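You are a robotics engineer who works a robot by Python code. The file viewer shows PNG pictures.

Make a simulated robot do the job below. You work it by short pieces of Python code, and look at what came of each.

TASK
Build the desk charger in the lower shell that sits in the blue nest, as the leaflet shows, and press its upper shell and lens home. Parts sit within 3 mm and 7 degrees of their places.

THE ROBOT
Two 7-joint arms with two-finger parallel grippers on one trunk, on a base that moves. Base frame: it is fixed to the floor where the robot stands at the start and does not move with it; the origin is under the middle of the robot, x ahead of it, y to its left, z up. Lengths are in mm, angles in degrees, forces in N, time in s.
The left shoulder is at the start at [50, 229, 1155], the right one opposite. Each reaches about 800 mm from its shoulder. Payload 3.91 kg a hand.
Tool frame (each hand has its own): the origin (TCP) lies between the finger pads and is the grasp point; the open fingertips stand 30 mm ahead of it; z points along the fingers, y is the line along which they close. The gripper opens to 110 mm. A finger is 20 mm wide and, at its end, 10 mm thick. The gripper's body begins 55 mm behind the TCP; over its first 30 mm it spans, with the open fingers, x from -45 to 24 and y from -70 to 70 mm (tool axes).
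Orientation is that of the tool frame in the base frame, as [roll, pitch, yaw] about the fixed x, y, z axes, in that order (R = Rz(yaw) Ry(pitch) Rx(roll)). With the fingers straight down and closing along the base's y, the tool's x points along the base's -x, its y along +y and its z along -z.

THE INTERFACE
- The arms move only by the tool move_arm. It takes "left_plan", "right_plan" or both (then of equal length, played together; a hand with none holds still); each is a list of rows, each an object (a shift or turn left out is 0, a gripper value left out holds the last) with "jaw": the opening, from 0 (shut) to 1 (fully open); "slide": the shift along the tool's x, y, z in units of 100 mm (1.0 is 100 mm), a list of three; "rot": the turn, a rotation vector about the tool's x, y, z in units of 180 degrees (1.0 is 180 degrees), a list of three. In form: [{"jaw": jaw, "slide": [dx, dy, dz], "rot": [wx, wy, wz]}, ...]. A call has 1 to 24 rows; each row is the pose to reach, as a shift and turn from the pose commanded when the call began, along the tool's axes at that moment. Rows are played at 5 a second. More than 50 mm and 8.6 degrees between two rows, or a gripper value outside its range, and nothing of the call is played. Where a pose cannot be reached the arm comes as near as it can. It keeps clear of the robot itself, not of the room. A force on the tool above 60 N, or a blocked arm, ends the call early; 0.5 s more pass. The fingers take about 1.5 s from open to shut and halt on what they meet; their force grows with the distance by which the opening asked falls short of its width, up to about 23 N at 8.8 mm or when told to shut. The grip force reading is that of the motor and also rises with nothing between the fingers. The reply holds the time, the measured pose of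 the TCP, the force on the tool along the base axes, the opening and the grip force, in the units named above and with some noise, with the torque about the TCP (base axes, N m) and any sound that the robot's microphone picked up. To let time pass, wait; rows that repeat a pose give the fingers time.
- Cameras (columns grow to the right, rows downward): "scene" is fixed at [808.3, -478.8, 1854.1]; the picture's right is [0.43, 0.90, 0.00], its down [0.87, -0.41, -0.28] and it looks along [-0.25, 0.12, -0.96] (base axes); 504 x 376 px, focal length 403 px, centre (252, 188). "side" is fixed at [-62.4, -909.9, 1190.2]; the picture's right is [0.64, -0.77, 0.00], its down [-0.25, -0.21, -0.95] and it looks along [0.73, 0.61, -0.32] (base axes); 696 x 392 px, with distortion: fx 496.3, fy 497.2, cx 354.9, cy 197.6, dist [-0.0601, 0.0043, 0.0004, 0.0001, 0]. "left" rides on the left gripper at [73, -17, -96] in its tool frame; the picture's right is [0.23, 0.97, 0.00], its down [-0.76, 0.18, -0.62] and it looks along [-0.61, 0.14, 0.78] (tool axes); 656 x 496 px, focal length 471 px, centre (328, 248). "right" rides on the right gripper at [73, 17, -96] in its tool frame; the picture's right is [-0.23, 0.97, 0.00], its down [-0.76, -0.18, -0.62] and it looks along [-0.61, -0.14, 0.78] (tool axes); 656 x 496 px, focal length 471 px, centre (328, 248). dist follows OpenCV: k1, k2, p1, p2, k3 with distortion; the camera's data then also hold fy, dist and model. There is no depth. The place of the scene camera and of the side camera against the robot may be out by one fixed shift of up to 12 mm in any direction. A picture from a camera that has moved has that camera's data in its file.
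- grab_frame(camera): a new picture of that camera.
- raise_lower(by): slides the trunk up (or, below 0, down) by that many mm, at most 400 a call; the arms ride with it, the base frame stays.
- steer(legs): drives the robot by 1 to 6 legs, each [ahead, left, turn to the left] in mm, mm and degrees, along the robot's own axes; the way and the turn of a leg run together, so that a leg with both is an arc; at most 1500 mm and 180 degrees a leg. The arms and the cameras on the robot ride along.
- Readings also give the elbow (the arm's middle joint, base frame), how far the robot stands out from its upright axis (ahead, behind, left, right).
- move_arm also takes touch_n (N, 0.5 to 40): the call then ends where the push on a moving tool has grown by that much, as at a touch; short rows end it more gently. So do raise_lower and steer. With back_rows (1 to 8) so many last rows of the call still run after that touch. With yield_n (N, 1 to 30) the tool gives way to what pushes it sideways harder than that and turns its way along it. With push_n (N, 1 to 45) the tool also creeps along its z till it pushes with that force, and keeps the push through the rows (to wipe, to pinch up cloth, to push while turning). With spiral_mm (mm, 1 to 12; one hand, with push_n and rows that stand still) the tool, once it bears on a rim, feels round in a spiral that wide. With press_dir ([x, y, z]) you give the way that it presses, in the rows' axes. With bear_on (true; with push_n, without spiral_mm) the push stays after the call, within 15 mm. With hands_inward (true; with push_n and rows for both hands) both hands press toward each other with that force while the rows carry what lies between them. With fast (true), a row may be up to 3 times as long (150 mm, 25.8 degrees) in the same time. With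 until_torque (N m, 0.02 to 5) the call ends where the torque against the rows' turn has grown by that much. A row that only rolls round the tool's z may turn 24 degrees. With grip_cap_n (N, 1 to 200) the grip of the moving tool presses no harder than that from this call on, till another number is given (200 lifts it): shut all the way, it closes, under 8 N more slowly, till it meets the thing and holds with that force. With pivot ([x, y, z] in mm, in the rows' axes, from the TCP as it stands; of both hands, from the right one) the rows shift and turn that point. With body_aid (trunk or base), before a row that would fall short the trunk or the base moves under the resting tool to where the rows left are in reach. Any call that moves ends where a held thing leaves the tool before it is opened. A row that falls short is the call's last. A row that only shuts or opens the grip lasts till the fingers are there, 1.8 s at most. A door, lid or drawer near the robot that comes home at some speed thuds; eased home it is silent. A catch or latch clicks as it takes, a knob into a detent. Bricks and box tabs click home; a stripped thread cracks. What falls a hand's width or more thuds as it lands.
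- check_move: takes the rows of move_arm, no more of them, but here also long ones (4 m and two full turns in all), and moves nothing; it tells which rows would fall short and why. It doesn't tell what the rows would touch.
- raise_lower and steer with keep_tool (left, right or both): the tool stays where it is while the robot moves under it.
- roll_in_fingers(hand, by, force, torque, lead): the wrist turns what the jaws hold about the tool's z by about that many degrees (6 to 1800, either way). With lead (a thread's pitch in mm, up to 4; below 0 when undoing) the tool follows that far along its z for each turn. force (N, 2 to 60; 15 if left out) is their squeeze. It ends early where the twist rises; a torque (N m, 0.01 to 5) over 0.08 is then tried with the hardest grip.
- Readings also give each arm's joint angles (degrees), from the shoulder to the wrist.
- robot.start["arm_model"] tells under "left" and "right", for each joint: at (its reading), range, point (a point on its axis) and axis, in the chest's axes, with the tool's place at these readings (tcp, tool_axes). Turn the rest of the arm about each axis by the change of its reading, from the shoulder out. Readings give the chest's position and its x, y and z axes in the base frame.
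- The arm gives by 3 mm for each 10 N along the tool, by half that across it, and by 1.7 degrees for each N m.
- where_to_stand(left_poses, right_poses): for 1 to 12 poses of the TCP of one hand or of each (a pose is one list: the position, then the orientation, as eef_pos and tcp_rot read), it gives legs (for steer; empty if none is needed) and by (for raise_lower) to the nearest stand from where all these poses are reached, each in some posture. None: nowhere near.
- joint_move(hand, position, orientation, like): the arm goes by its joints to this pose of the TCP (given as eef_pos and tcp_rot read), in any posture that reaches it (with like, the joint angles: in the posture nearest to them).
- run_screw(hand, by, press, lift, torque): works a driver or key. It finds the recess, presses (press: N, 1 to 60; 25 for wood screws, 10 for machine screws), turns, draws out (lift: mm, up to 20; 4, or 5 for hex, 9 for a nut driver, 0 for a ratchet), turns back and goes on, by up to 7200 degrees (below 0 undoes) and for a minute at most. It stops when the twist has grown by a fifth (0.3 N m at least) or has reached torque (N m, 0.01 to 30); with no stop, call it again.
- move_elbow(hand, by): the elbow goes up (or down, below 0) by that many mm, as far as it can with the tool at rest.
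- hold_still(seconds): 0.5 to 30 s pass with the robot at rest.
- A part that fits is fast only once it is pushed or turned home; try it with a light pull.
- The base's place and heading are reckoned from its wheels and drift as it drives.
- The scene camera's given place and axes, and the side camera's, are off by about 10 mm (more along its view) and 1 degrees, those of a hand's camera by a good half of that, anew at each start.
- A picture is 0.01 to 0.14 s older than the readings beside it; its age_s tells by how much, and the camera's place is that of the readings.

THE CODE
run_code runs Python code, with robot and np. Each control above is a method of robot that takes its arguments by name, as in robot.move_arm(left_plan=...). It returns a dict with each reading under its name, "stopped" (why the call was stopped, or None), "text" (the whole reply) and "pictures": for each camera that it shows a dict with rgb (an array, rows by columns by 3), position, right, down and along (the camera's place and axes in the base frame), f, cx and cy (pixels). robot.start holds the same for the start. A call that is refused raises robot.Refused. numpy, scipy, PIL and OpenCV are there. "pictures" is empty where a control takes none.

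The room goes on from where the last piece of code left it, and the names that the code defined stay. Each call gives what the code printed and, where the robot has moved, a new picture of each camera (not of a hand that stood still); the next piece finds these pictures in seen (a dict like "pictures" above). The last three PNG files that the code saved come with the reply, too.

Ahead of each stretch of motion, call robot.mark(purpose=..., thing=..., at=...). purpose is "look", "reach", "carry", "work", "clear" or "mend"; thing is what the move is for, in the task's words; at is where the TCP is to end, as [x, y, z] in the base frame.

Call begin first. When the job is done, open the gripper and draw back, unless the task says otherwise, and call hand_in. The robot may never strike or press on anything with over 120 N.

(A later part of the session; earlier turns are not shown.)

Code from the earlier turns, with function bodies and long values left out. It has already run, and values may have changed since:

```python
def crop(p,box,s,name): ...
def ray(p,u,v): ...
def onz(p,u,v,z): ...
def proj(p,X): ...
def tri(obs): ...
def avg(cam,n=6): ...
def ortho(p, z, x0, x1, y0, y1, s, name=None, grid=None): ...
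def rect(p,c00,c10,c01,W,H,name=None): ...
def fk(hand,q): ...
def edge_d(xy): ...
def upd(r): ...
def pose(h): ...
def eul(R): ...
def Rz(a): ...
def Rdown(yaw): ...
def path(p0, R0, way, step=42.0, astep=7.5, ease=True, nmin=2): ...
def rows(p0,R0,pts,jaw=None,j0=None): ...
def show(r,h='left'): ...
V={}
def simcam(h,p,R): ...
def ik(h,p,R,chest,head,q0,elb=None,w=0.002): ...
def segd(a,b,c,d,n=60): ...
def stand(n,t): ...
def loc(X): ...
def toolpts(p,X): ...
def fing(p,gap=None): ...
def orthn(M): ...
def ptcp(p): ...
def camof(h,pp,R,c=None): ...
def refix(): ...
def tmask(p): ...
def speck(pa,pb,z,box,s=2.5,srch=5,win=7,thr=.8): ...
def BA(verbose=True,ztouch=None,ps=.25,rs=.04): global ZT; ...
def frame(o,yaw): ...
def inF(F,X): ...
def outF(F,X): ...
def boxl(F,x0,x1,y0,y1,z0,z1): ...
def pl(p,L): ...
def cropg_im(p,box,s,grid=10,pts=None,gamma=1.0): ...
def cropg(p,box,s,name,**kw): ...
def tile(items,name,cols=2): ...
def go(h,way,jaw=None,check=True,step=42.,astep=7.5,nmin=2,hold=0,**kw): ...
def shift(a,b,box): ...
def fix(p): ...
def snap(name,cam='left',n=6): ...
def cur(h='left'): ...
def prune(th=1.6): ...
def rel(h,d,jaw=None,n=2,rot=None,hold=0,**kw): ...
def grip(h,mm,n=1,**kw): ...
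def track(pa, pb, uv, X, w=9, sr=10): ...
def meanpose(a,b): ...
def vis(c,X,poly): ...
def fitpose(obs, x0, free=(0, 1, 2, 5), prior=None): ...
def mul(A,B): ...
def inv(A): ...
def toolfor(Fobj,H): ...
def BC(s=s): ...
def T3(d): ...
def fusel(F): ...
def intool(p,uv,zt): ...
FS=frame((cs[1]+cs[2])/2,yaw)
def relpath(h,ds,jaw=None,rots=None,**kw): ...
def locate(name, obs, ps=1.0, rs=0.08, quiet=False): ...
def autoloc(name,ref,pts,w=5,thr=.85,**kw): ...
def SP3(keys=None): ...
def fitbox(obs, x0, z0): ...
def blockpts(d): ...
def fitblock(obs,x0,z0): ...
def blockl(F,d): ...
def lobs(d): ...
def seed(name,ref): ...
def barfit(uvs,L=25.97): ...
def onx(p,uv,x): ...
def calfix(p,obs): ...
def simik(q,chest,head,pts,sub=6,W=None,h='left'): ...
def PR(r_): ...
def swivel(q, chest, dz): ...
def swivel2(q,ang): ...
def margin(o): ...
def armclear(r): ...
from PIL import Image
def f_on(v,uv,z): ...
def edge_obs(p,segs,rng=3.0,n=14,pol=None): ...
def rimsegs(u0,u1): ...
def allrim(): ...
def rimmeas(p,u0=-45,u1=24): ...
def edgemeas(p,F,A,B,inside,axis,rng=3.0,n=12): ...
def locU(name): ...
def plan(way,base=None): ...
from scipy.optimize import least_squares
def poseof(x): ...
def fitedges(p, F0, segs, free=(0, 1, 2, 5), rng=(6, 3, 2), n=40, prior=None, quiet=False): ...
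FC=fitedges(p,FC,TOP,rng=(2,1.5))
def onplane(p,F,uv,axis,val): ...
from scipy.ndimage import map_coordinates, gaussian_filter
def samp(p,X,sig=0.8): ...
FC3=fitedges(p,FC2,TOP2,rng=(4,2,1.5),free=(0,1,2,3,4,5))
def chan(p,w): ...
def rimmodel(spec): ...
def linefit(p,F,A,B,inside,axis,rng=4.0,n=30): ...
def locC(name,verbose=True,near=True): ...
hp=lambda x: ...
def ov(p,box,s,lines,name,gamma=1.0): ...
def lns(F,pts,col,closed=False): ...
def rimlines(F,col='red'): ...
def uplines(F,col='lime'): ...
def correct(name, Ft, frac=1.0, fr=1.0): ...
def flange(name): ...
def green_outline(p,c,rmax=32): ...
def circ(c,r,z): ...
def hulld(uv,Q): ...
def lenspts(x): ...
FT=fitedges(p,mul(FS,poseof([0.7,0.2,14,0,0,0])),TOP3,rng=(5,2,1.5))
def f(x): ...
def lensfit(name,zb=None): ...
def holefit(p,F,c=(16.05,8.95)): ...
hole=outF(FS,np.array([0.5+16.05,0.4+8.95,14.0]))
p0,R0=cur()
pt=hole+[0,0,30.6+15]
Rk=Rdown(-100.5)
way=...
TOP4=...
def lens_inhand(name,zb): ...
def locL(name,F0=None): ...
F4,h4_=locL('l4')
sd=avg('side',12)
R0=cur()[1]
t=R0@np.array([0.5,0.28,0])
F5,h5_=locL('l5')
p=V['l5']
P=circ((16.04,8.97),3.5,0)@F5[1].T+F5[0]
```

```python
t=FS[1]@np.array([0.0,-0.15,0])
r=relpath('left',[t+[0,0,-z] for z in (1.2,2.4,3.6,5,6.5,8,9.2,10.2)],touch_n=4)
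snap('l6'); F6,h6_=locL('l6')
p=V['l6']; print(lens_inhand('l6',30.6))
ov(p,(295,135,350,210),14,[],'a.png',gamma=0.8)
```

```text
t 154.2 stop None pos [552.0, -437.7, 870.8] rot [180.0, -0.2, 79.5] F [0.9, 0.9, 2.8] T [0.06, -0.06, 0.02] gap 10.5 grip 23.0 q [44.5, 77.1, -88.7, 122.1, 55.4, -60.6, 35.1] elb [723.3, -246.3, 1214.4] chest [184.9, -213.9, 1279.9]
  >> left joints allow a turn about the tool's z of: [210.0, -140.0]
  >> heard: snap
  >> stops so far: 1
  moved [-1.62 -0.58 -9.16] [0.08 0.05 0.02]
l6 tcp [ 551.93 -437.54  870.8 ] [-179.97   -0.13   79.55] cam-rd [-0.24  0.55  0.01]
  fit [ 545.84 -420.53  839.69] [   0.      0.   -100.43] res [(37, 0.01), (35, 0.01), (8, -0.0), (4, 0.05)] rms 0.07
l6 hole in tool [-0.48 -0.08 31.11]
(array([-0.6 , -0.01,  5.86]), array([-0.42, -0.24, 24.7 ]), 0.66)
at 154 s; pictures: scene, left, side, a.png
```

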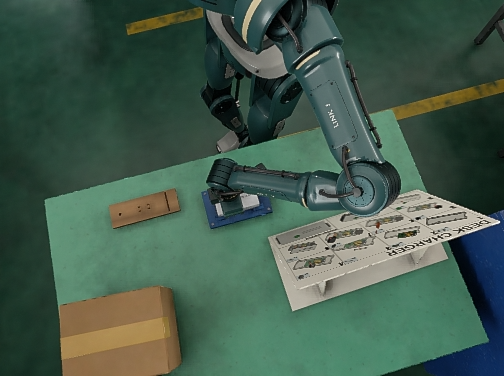

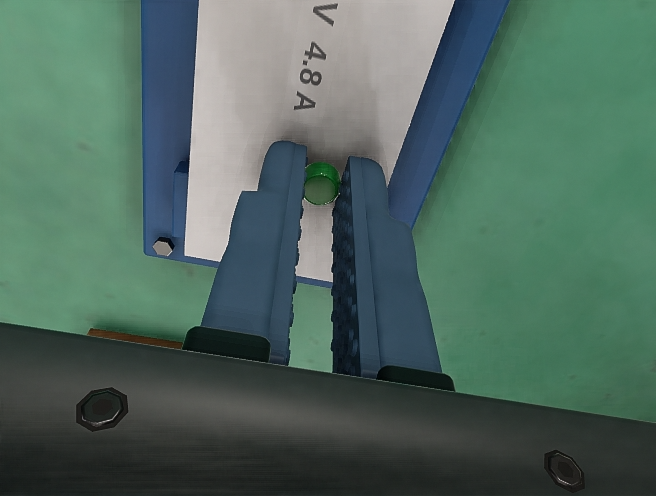

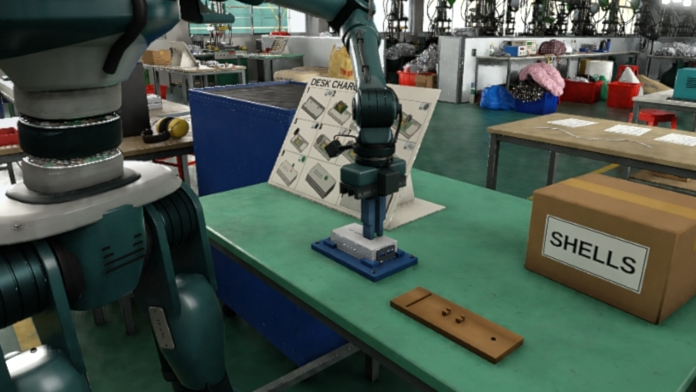

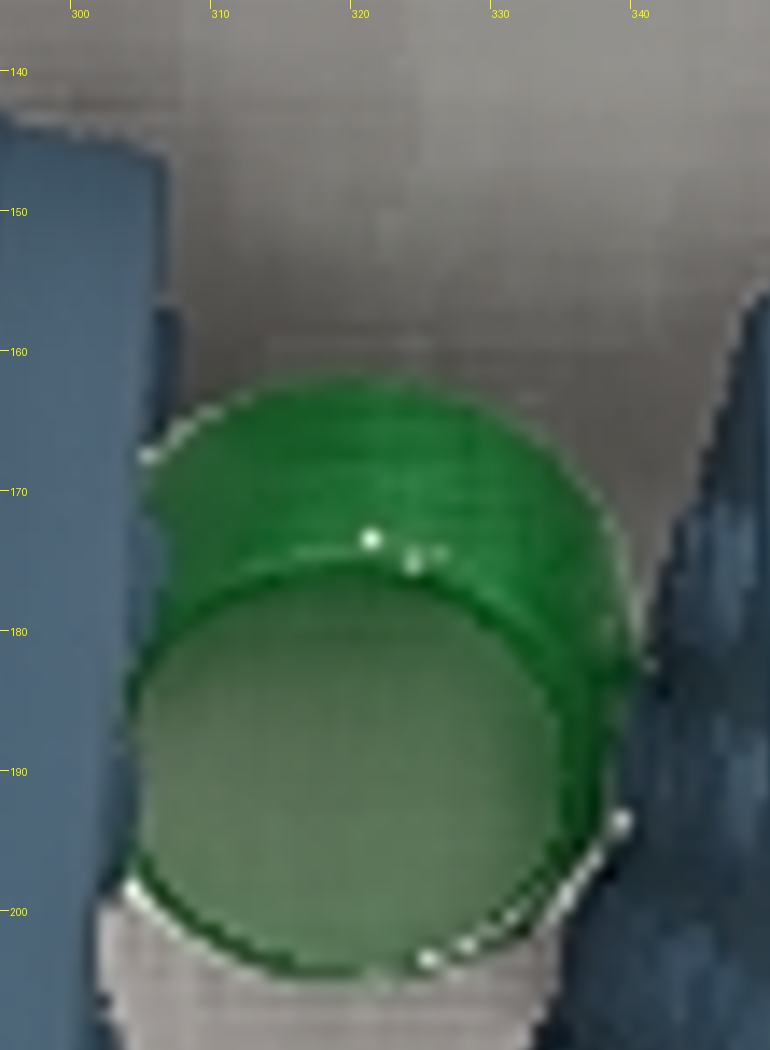

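```python
robot.mark(purpose='work',thing='lens',at=cur()[0].tolist())
r=upd(robot.move_arm(left_plan=[{}]*4,push_n=12)); show(r)
snap('l7'); F7,h7_=locL('l7'); print(lens_inhand('l7',30.6))
```

```text
t 155.5 stop None pos [551.9, -437.7, 870.6] rot [180.0, -0.1, 79.5] F [2.0, 2.9, 12.0] T [0.05, -0.02, -0.01] gap 10.9 grip 22.9 q [44.4, 77.0, -88.6, 122.0, 55.3, -60.7, 35.2] elb [723.3, -246.3, 1214.4] chest [184.7, -213.7, 1279.8]
  >> left joints allow a turn about the tool's z of: [210.0, -140.0]
  >> stops so far: 1
l7 tcp [ 551.81 -437.55  870.58] [179.99  -0.07  79.55] cam-rd [-0.31  0.5  -0.06]
  fit [ 545.83 -420.56  839.64] [   0.      0.   -100.44] res [(37, 0.01), (35, -0.0), (8, -0.08), (5, 0.09)] rms 0.15
l7 hole in tool [-0.45  0.01 30.94]
(array([-0.68,  0.04,  5.87]), array([-0.42, -0.24, 24.7 ]), 0.49)
at 156 s; pictures: scene, side
```

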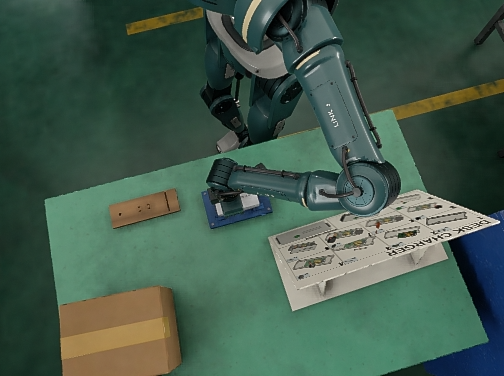

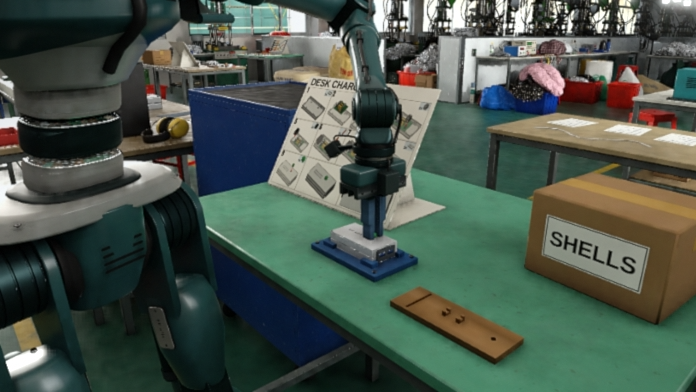

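```python
p0,R0=cur()
end=np.array([2,34,118.])
robot.mark(purpose='clear',thing='lens',at=(p0+end-[0,0,3.4]).tolist())
way=[(p0+[0,0,2],R0,None),(p0+[0,0,3.3],R0,None),(p0+[0,0,3.3],R0,20),(p0+[0,0,12],R0,28),(p0+[0,2,30],R0,45),(p0+[1,10,58],R0,65),(p0+[1,20,86],R0,85),(p0+[2,29,107],R0,100),(p0+end,R0,110),(p0+end,R0,110)]
rw=plan(way)
print(robot.check_move(left_plan=rw)['text'][:300])
r=upd(robot.move_arm(left_plan=rw)); show(r)
snap('e1'); p=V['e1']
Image.fromarray(p['rgb']).resize((1312,992),Image.LANCZOS).save('a.png')
sd=avg('side',16); Image.fromarray(np.clip(sd['rgb'],0,255).astype(np.uint8)[210:285,305:425]).resize((1320,825),Image.BICUBIC).save('b.png')
sc=avg('scene',16); Image.fromarray(np.clip(sc['rgb'],0,255).astype(np.uint8)).resize((1260,940),Image.BICUBIC).save('c.png')
```

```text
every row is in reach
t 157.9 stop None pos [554.5, -403.8, 984.2] rot [179.9, 0.2, 79.5] F [-0.1, 0.5, -0.2] T [0.0, -0.01, 0.0] gap 109.9 grip 0.0 q [50.8, 94.2, -80.2, 140.6, 68.1, -69.7, 31.5] elb [729.2, -180.0, 1284.6] chest [185.0, -214.2, 1279.8]
  >> left joints allow a turn about the tool's z of: [200.0, -140.0]
  >> stops so far: 1
e1 tcp [ 554.6  -403.98  983.95] [179.89   0.18  79.53] cam-rd [ 0.34 -0.58 -0.85]
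at 158 s; pictures: scene, left, side, a.png, b.png, c.png
```

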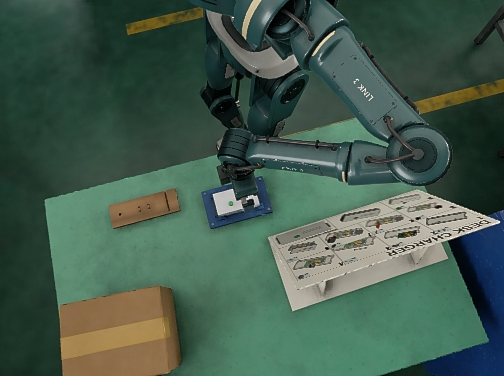

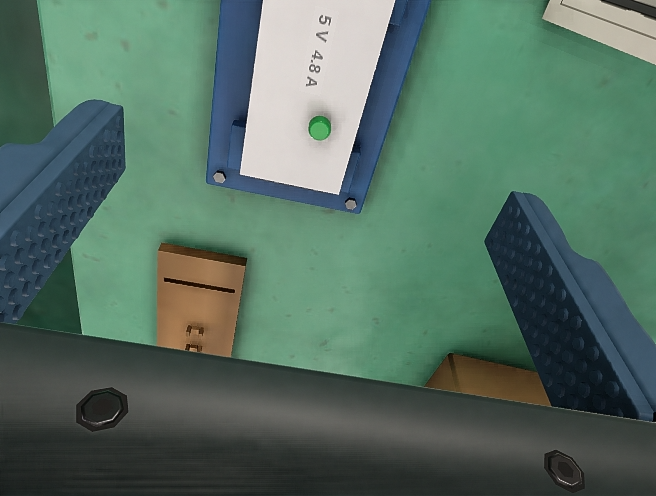

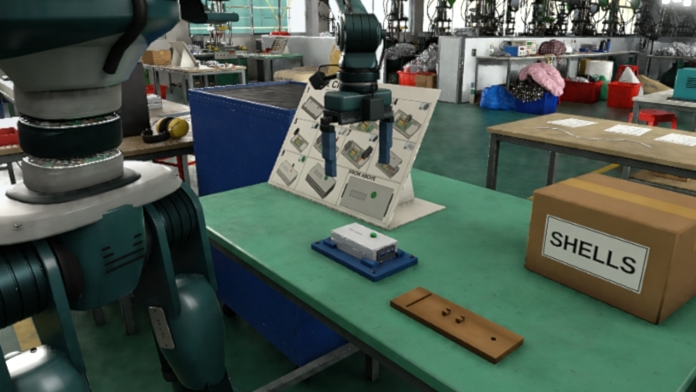

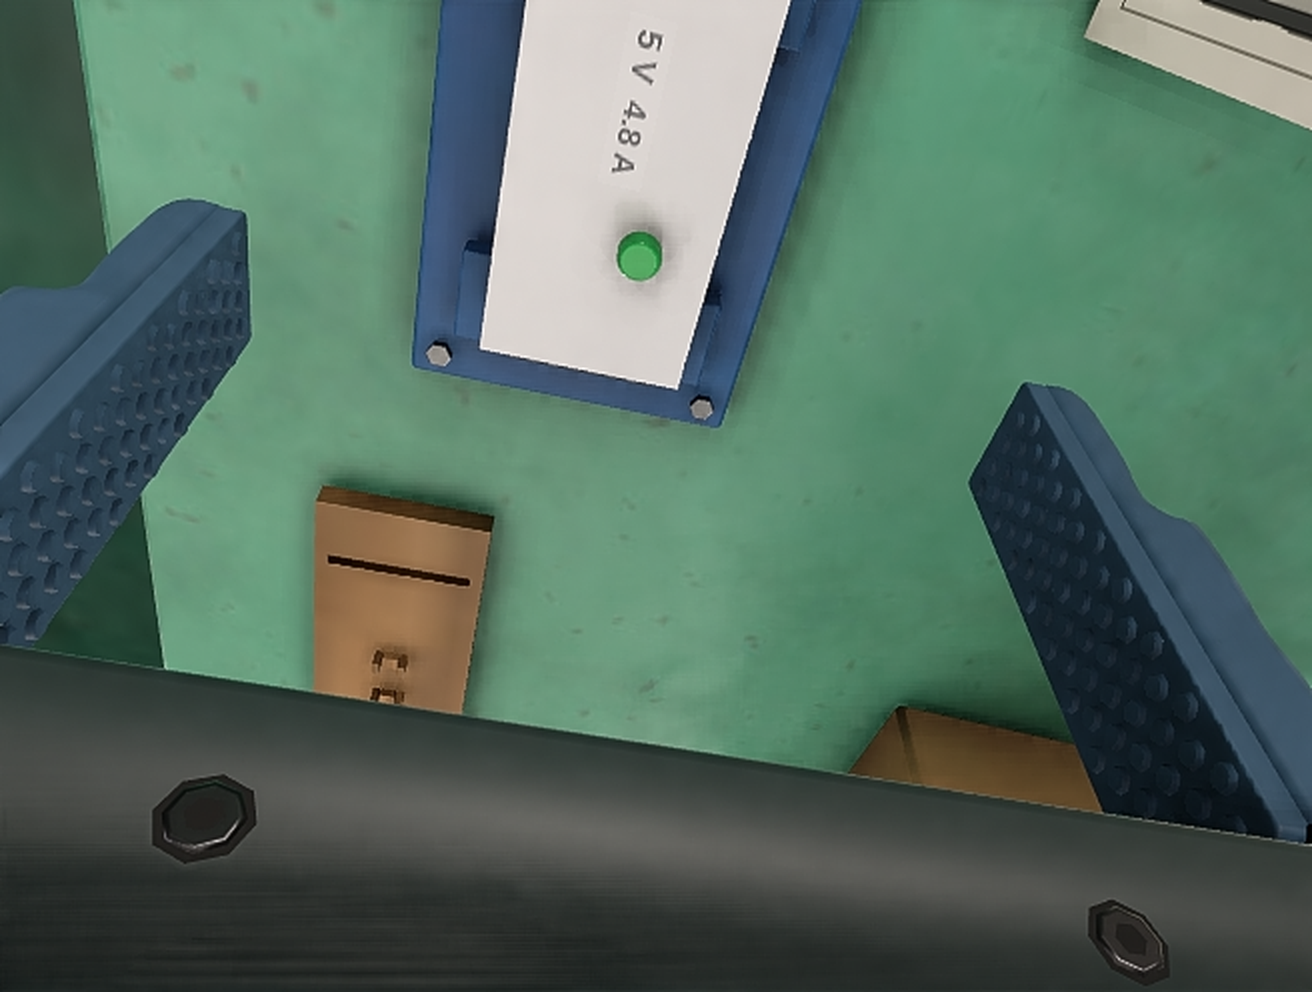

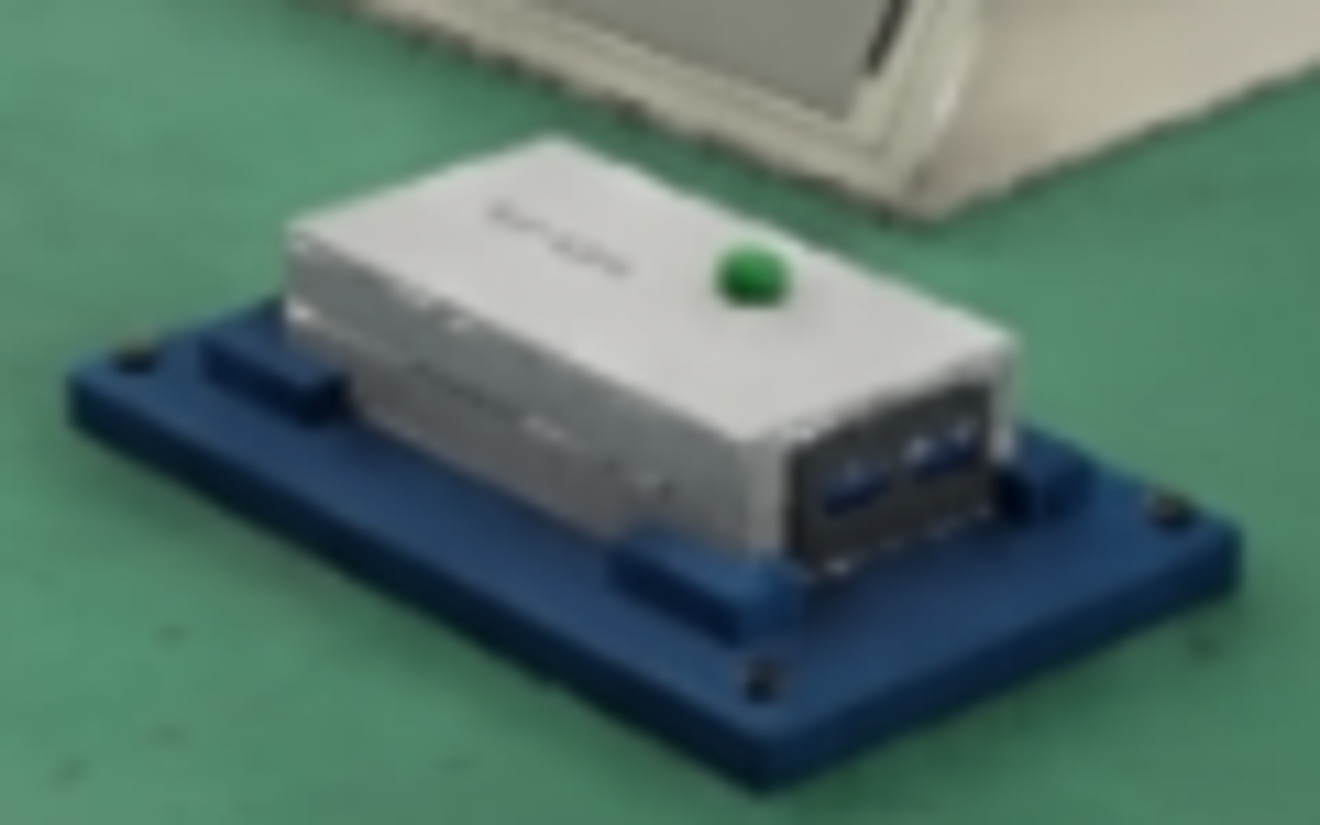

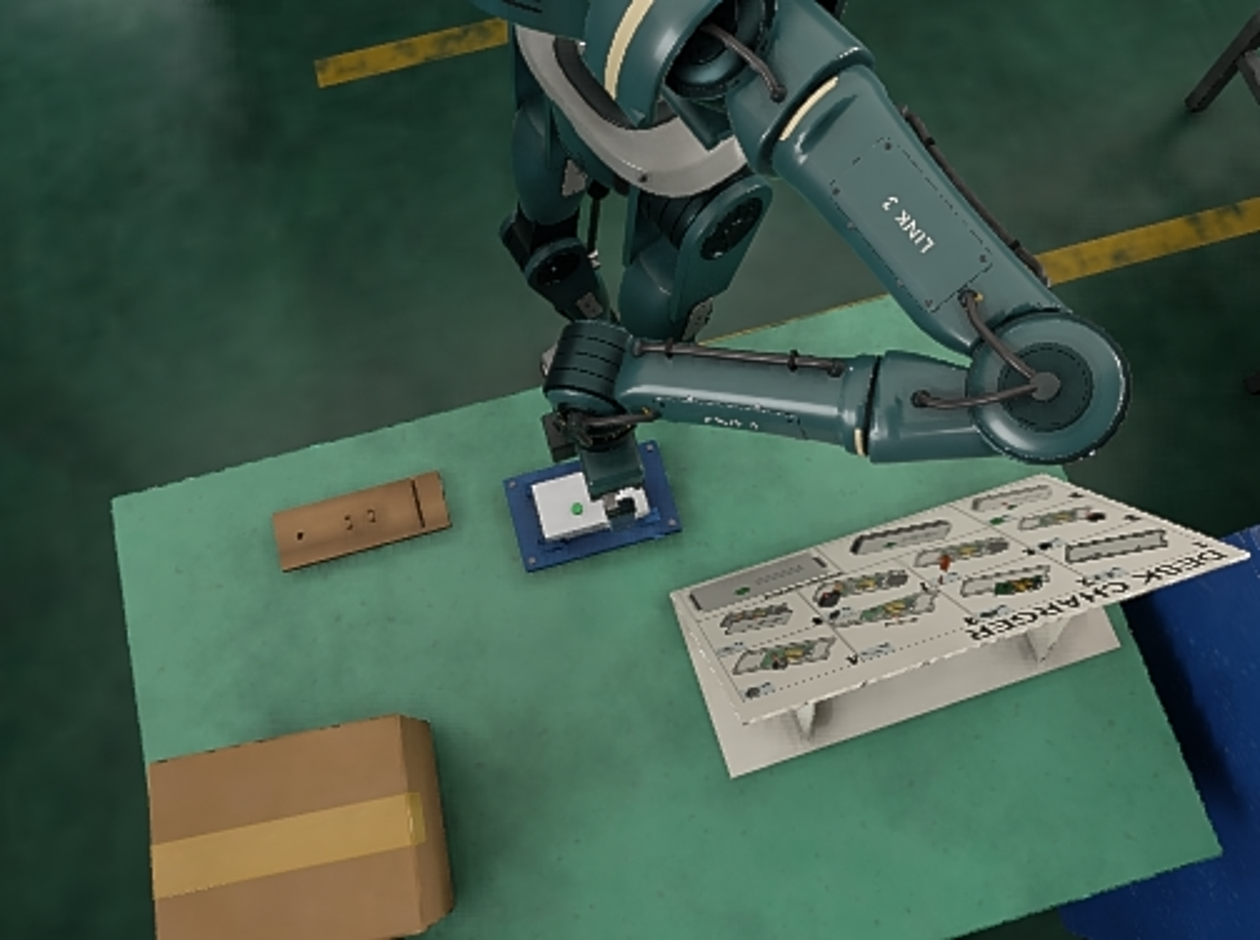

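```python
p=V['e1']
Fe=fitedges(p,mul(FS,poseof([0.5,0,14,0,0,0])),[((-25,-29,0),(52,-29,0),(0,1,0)),((-35,29,0),(52,29,0),(0,-1,0)),((55,-26,0),(55,26,0),(-1,0,0))],rng=(5,2,1.5))
print('top in shell frame',np.round(inF(FS,Fe[0]),2))
uv=proj(p,outF(Fe,np.array([16.,9,3])))[0]; Oe=green_outline(p,uv,rmax=20)
def m(y):
    P=np.vstack([circ(y[:2],4.75,5.9),circ(y[:2],y[2],4.3),circ(y[:2],y[2],0)]); return proj(p,P@Fe[1].T+Fe[0])
s=least_squares(lambda y:hulld(m(y),Oe),[16,9,5.9],loss='cauchy',f_scale=0.4); print('lens (place: 16.0, 9.0)',np.round(s.x,2),round(float(np.sqrt(np.mean(s.fun**2))),2))
a=V['s_scene']['rgb'].astype(np.uint8); b=np.clip(sc['rgb'],0,255).astype(np.uint8)
Image.fromarray(np.hstack([a,b])).resize((1512,564),Image.BICUBIC).save('a.png')
```

```text
fit [ 547.02 -421.04  839.17] [   0.      0.   -100.45] res [(40, -0.0), (40, -0.01), (40, -0.01)] rms 0.07
top in shell frame [ 1.03  0.6  13.84]
lens (place: 16.0, 9.0) [16.32  9.01  5.74] 0.24
at 158 s; pictures: a.png
```

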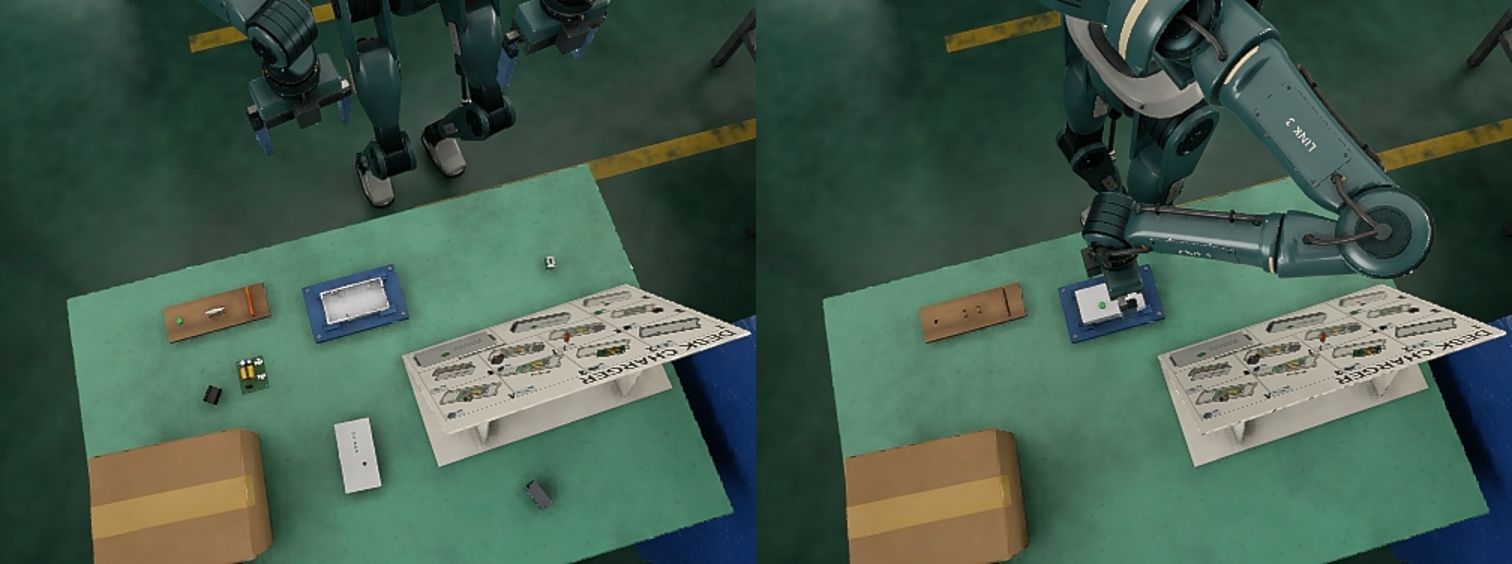

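Request:
hand_in()

```text
Handed in.
```

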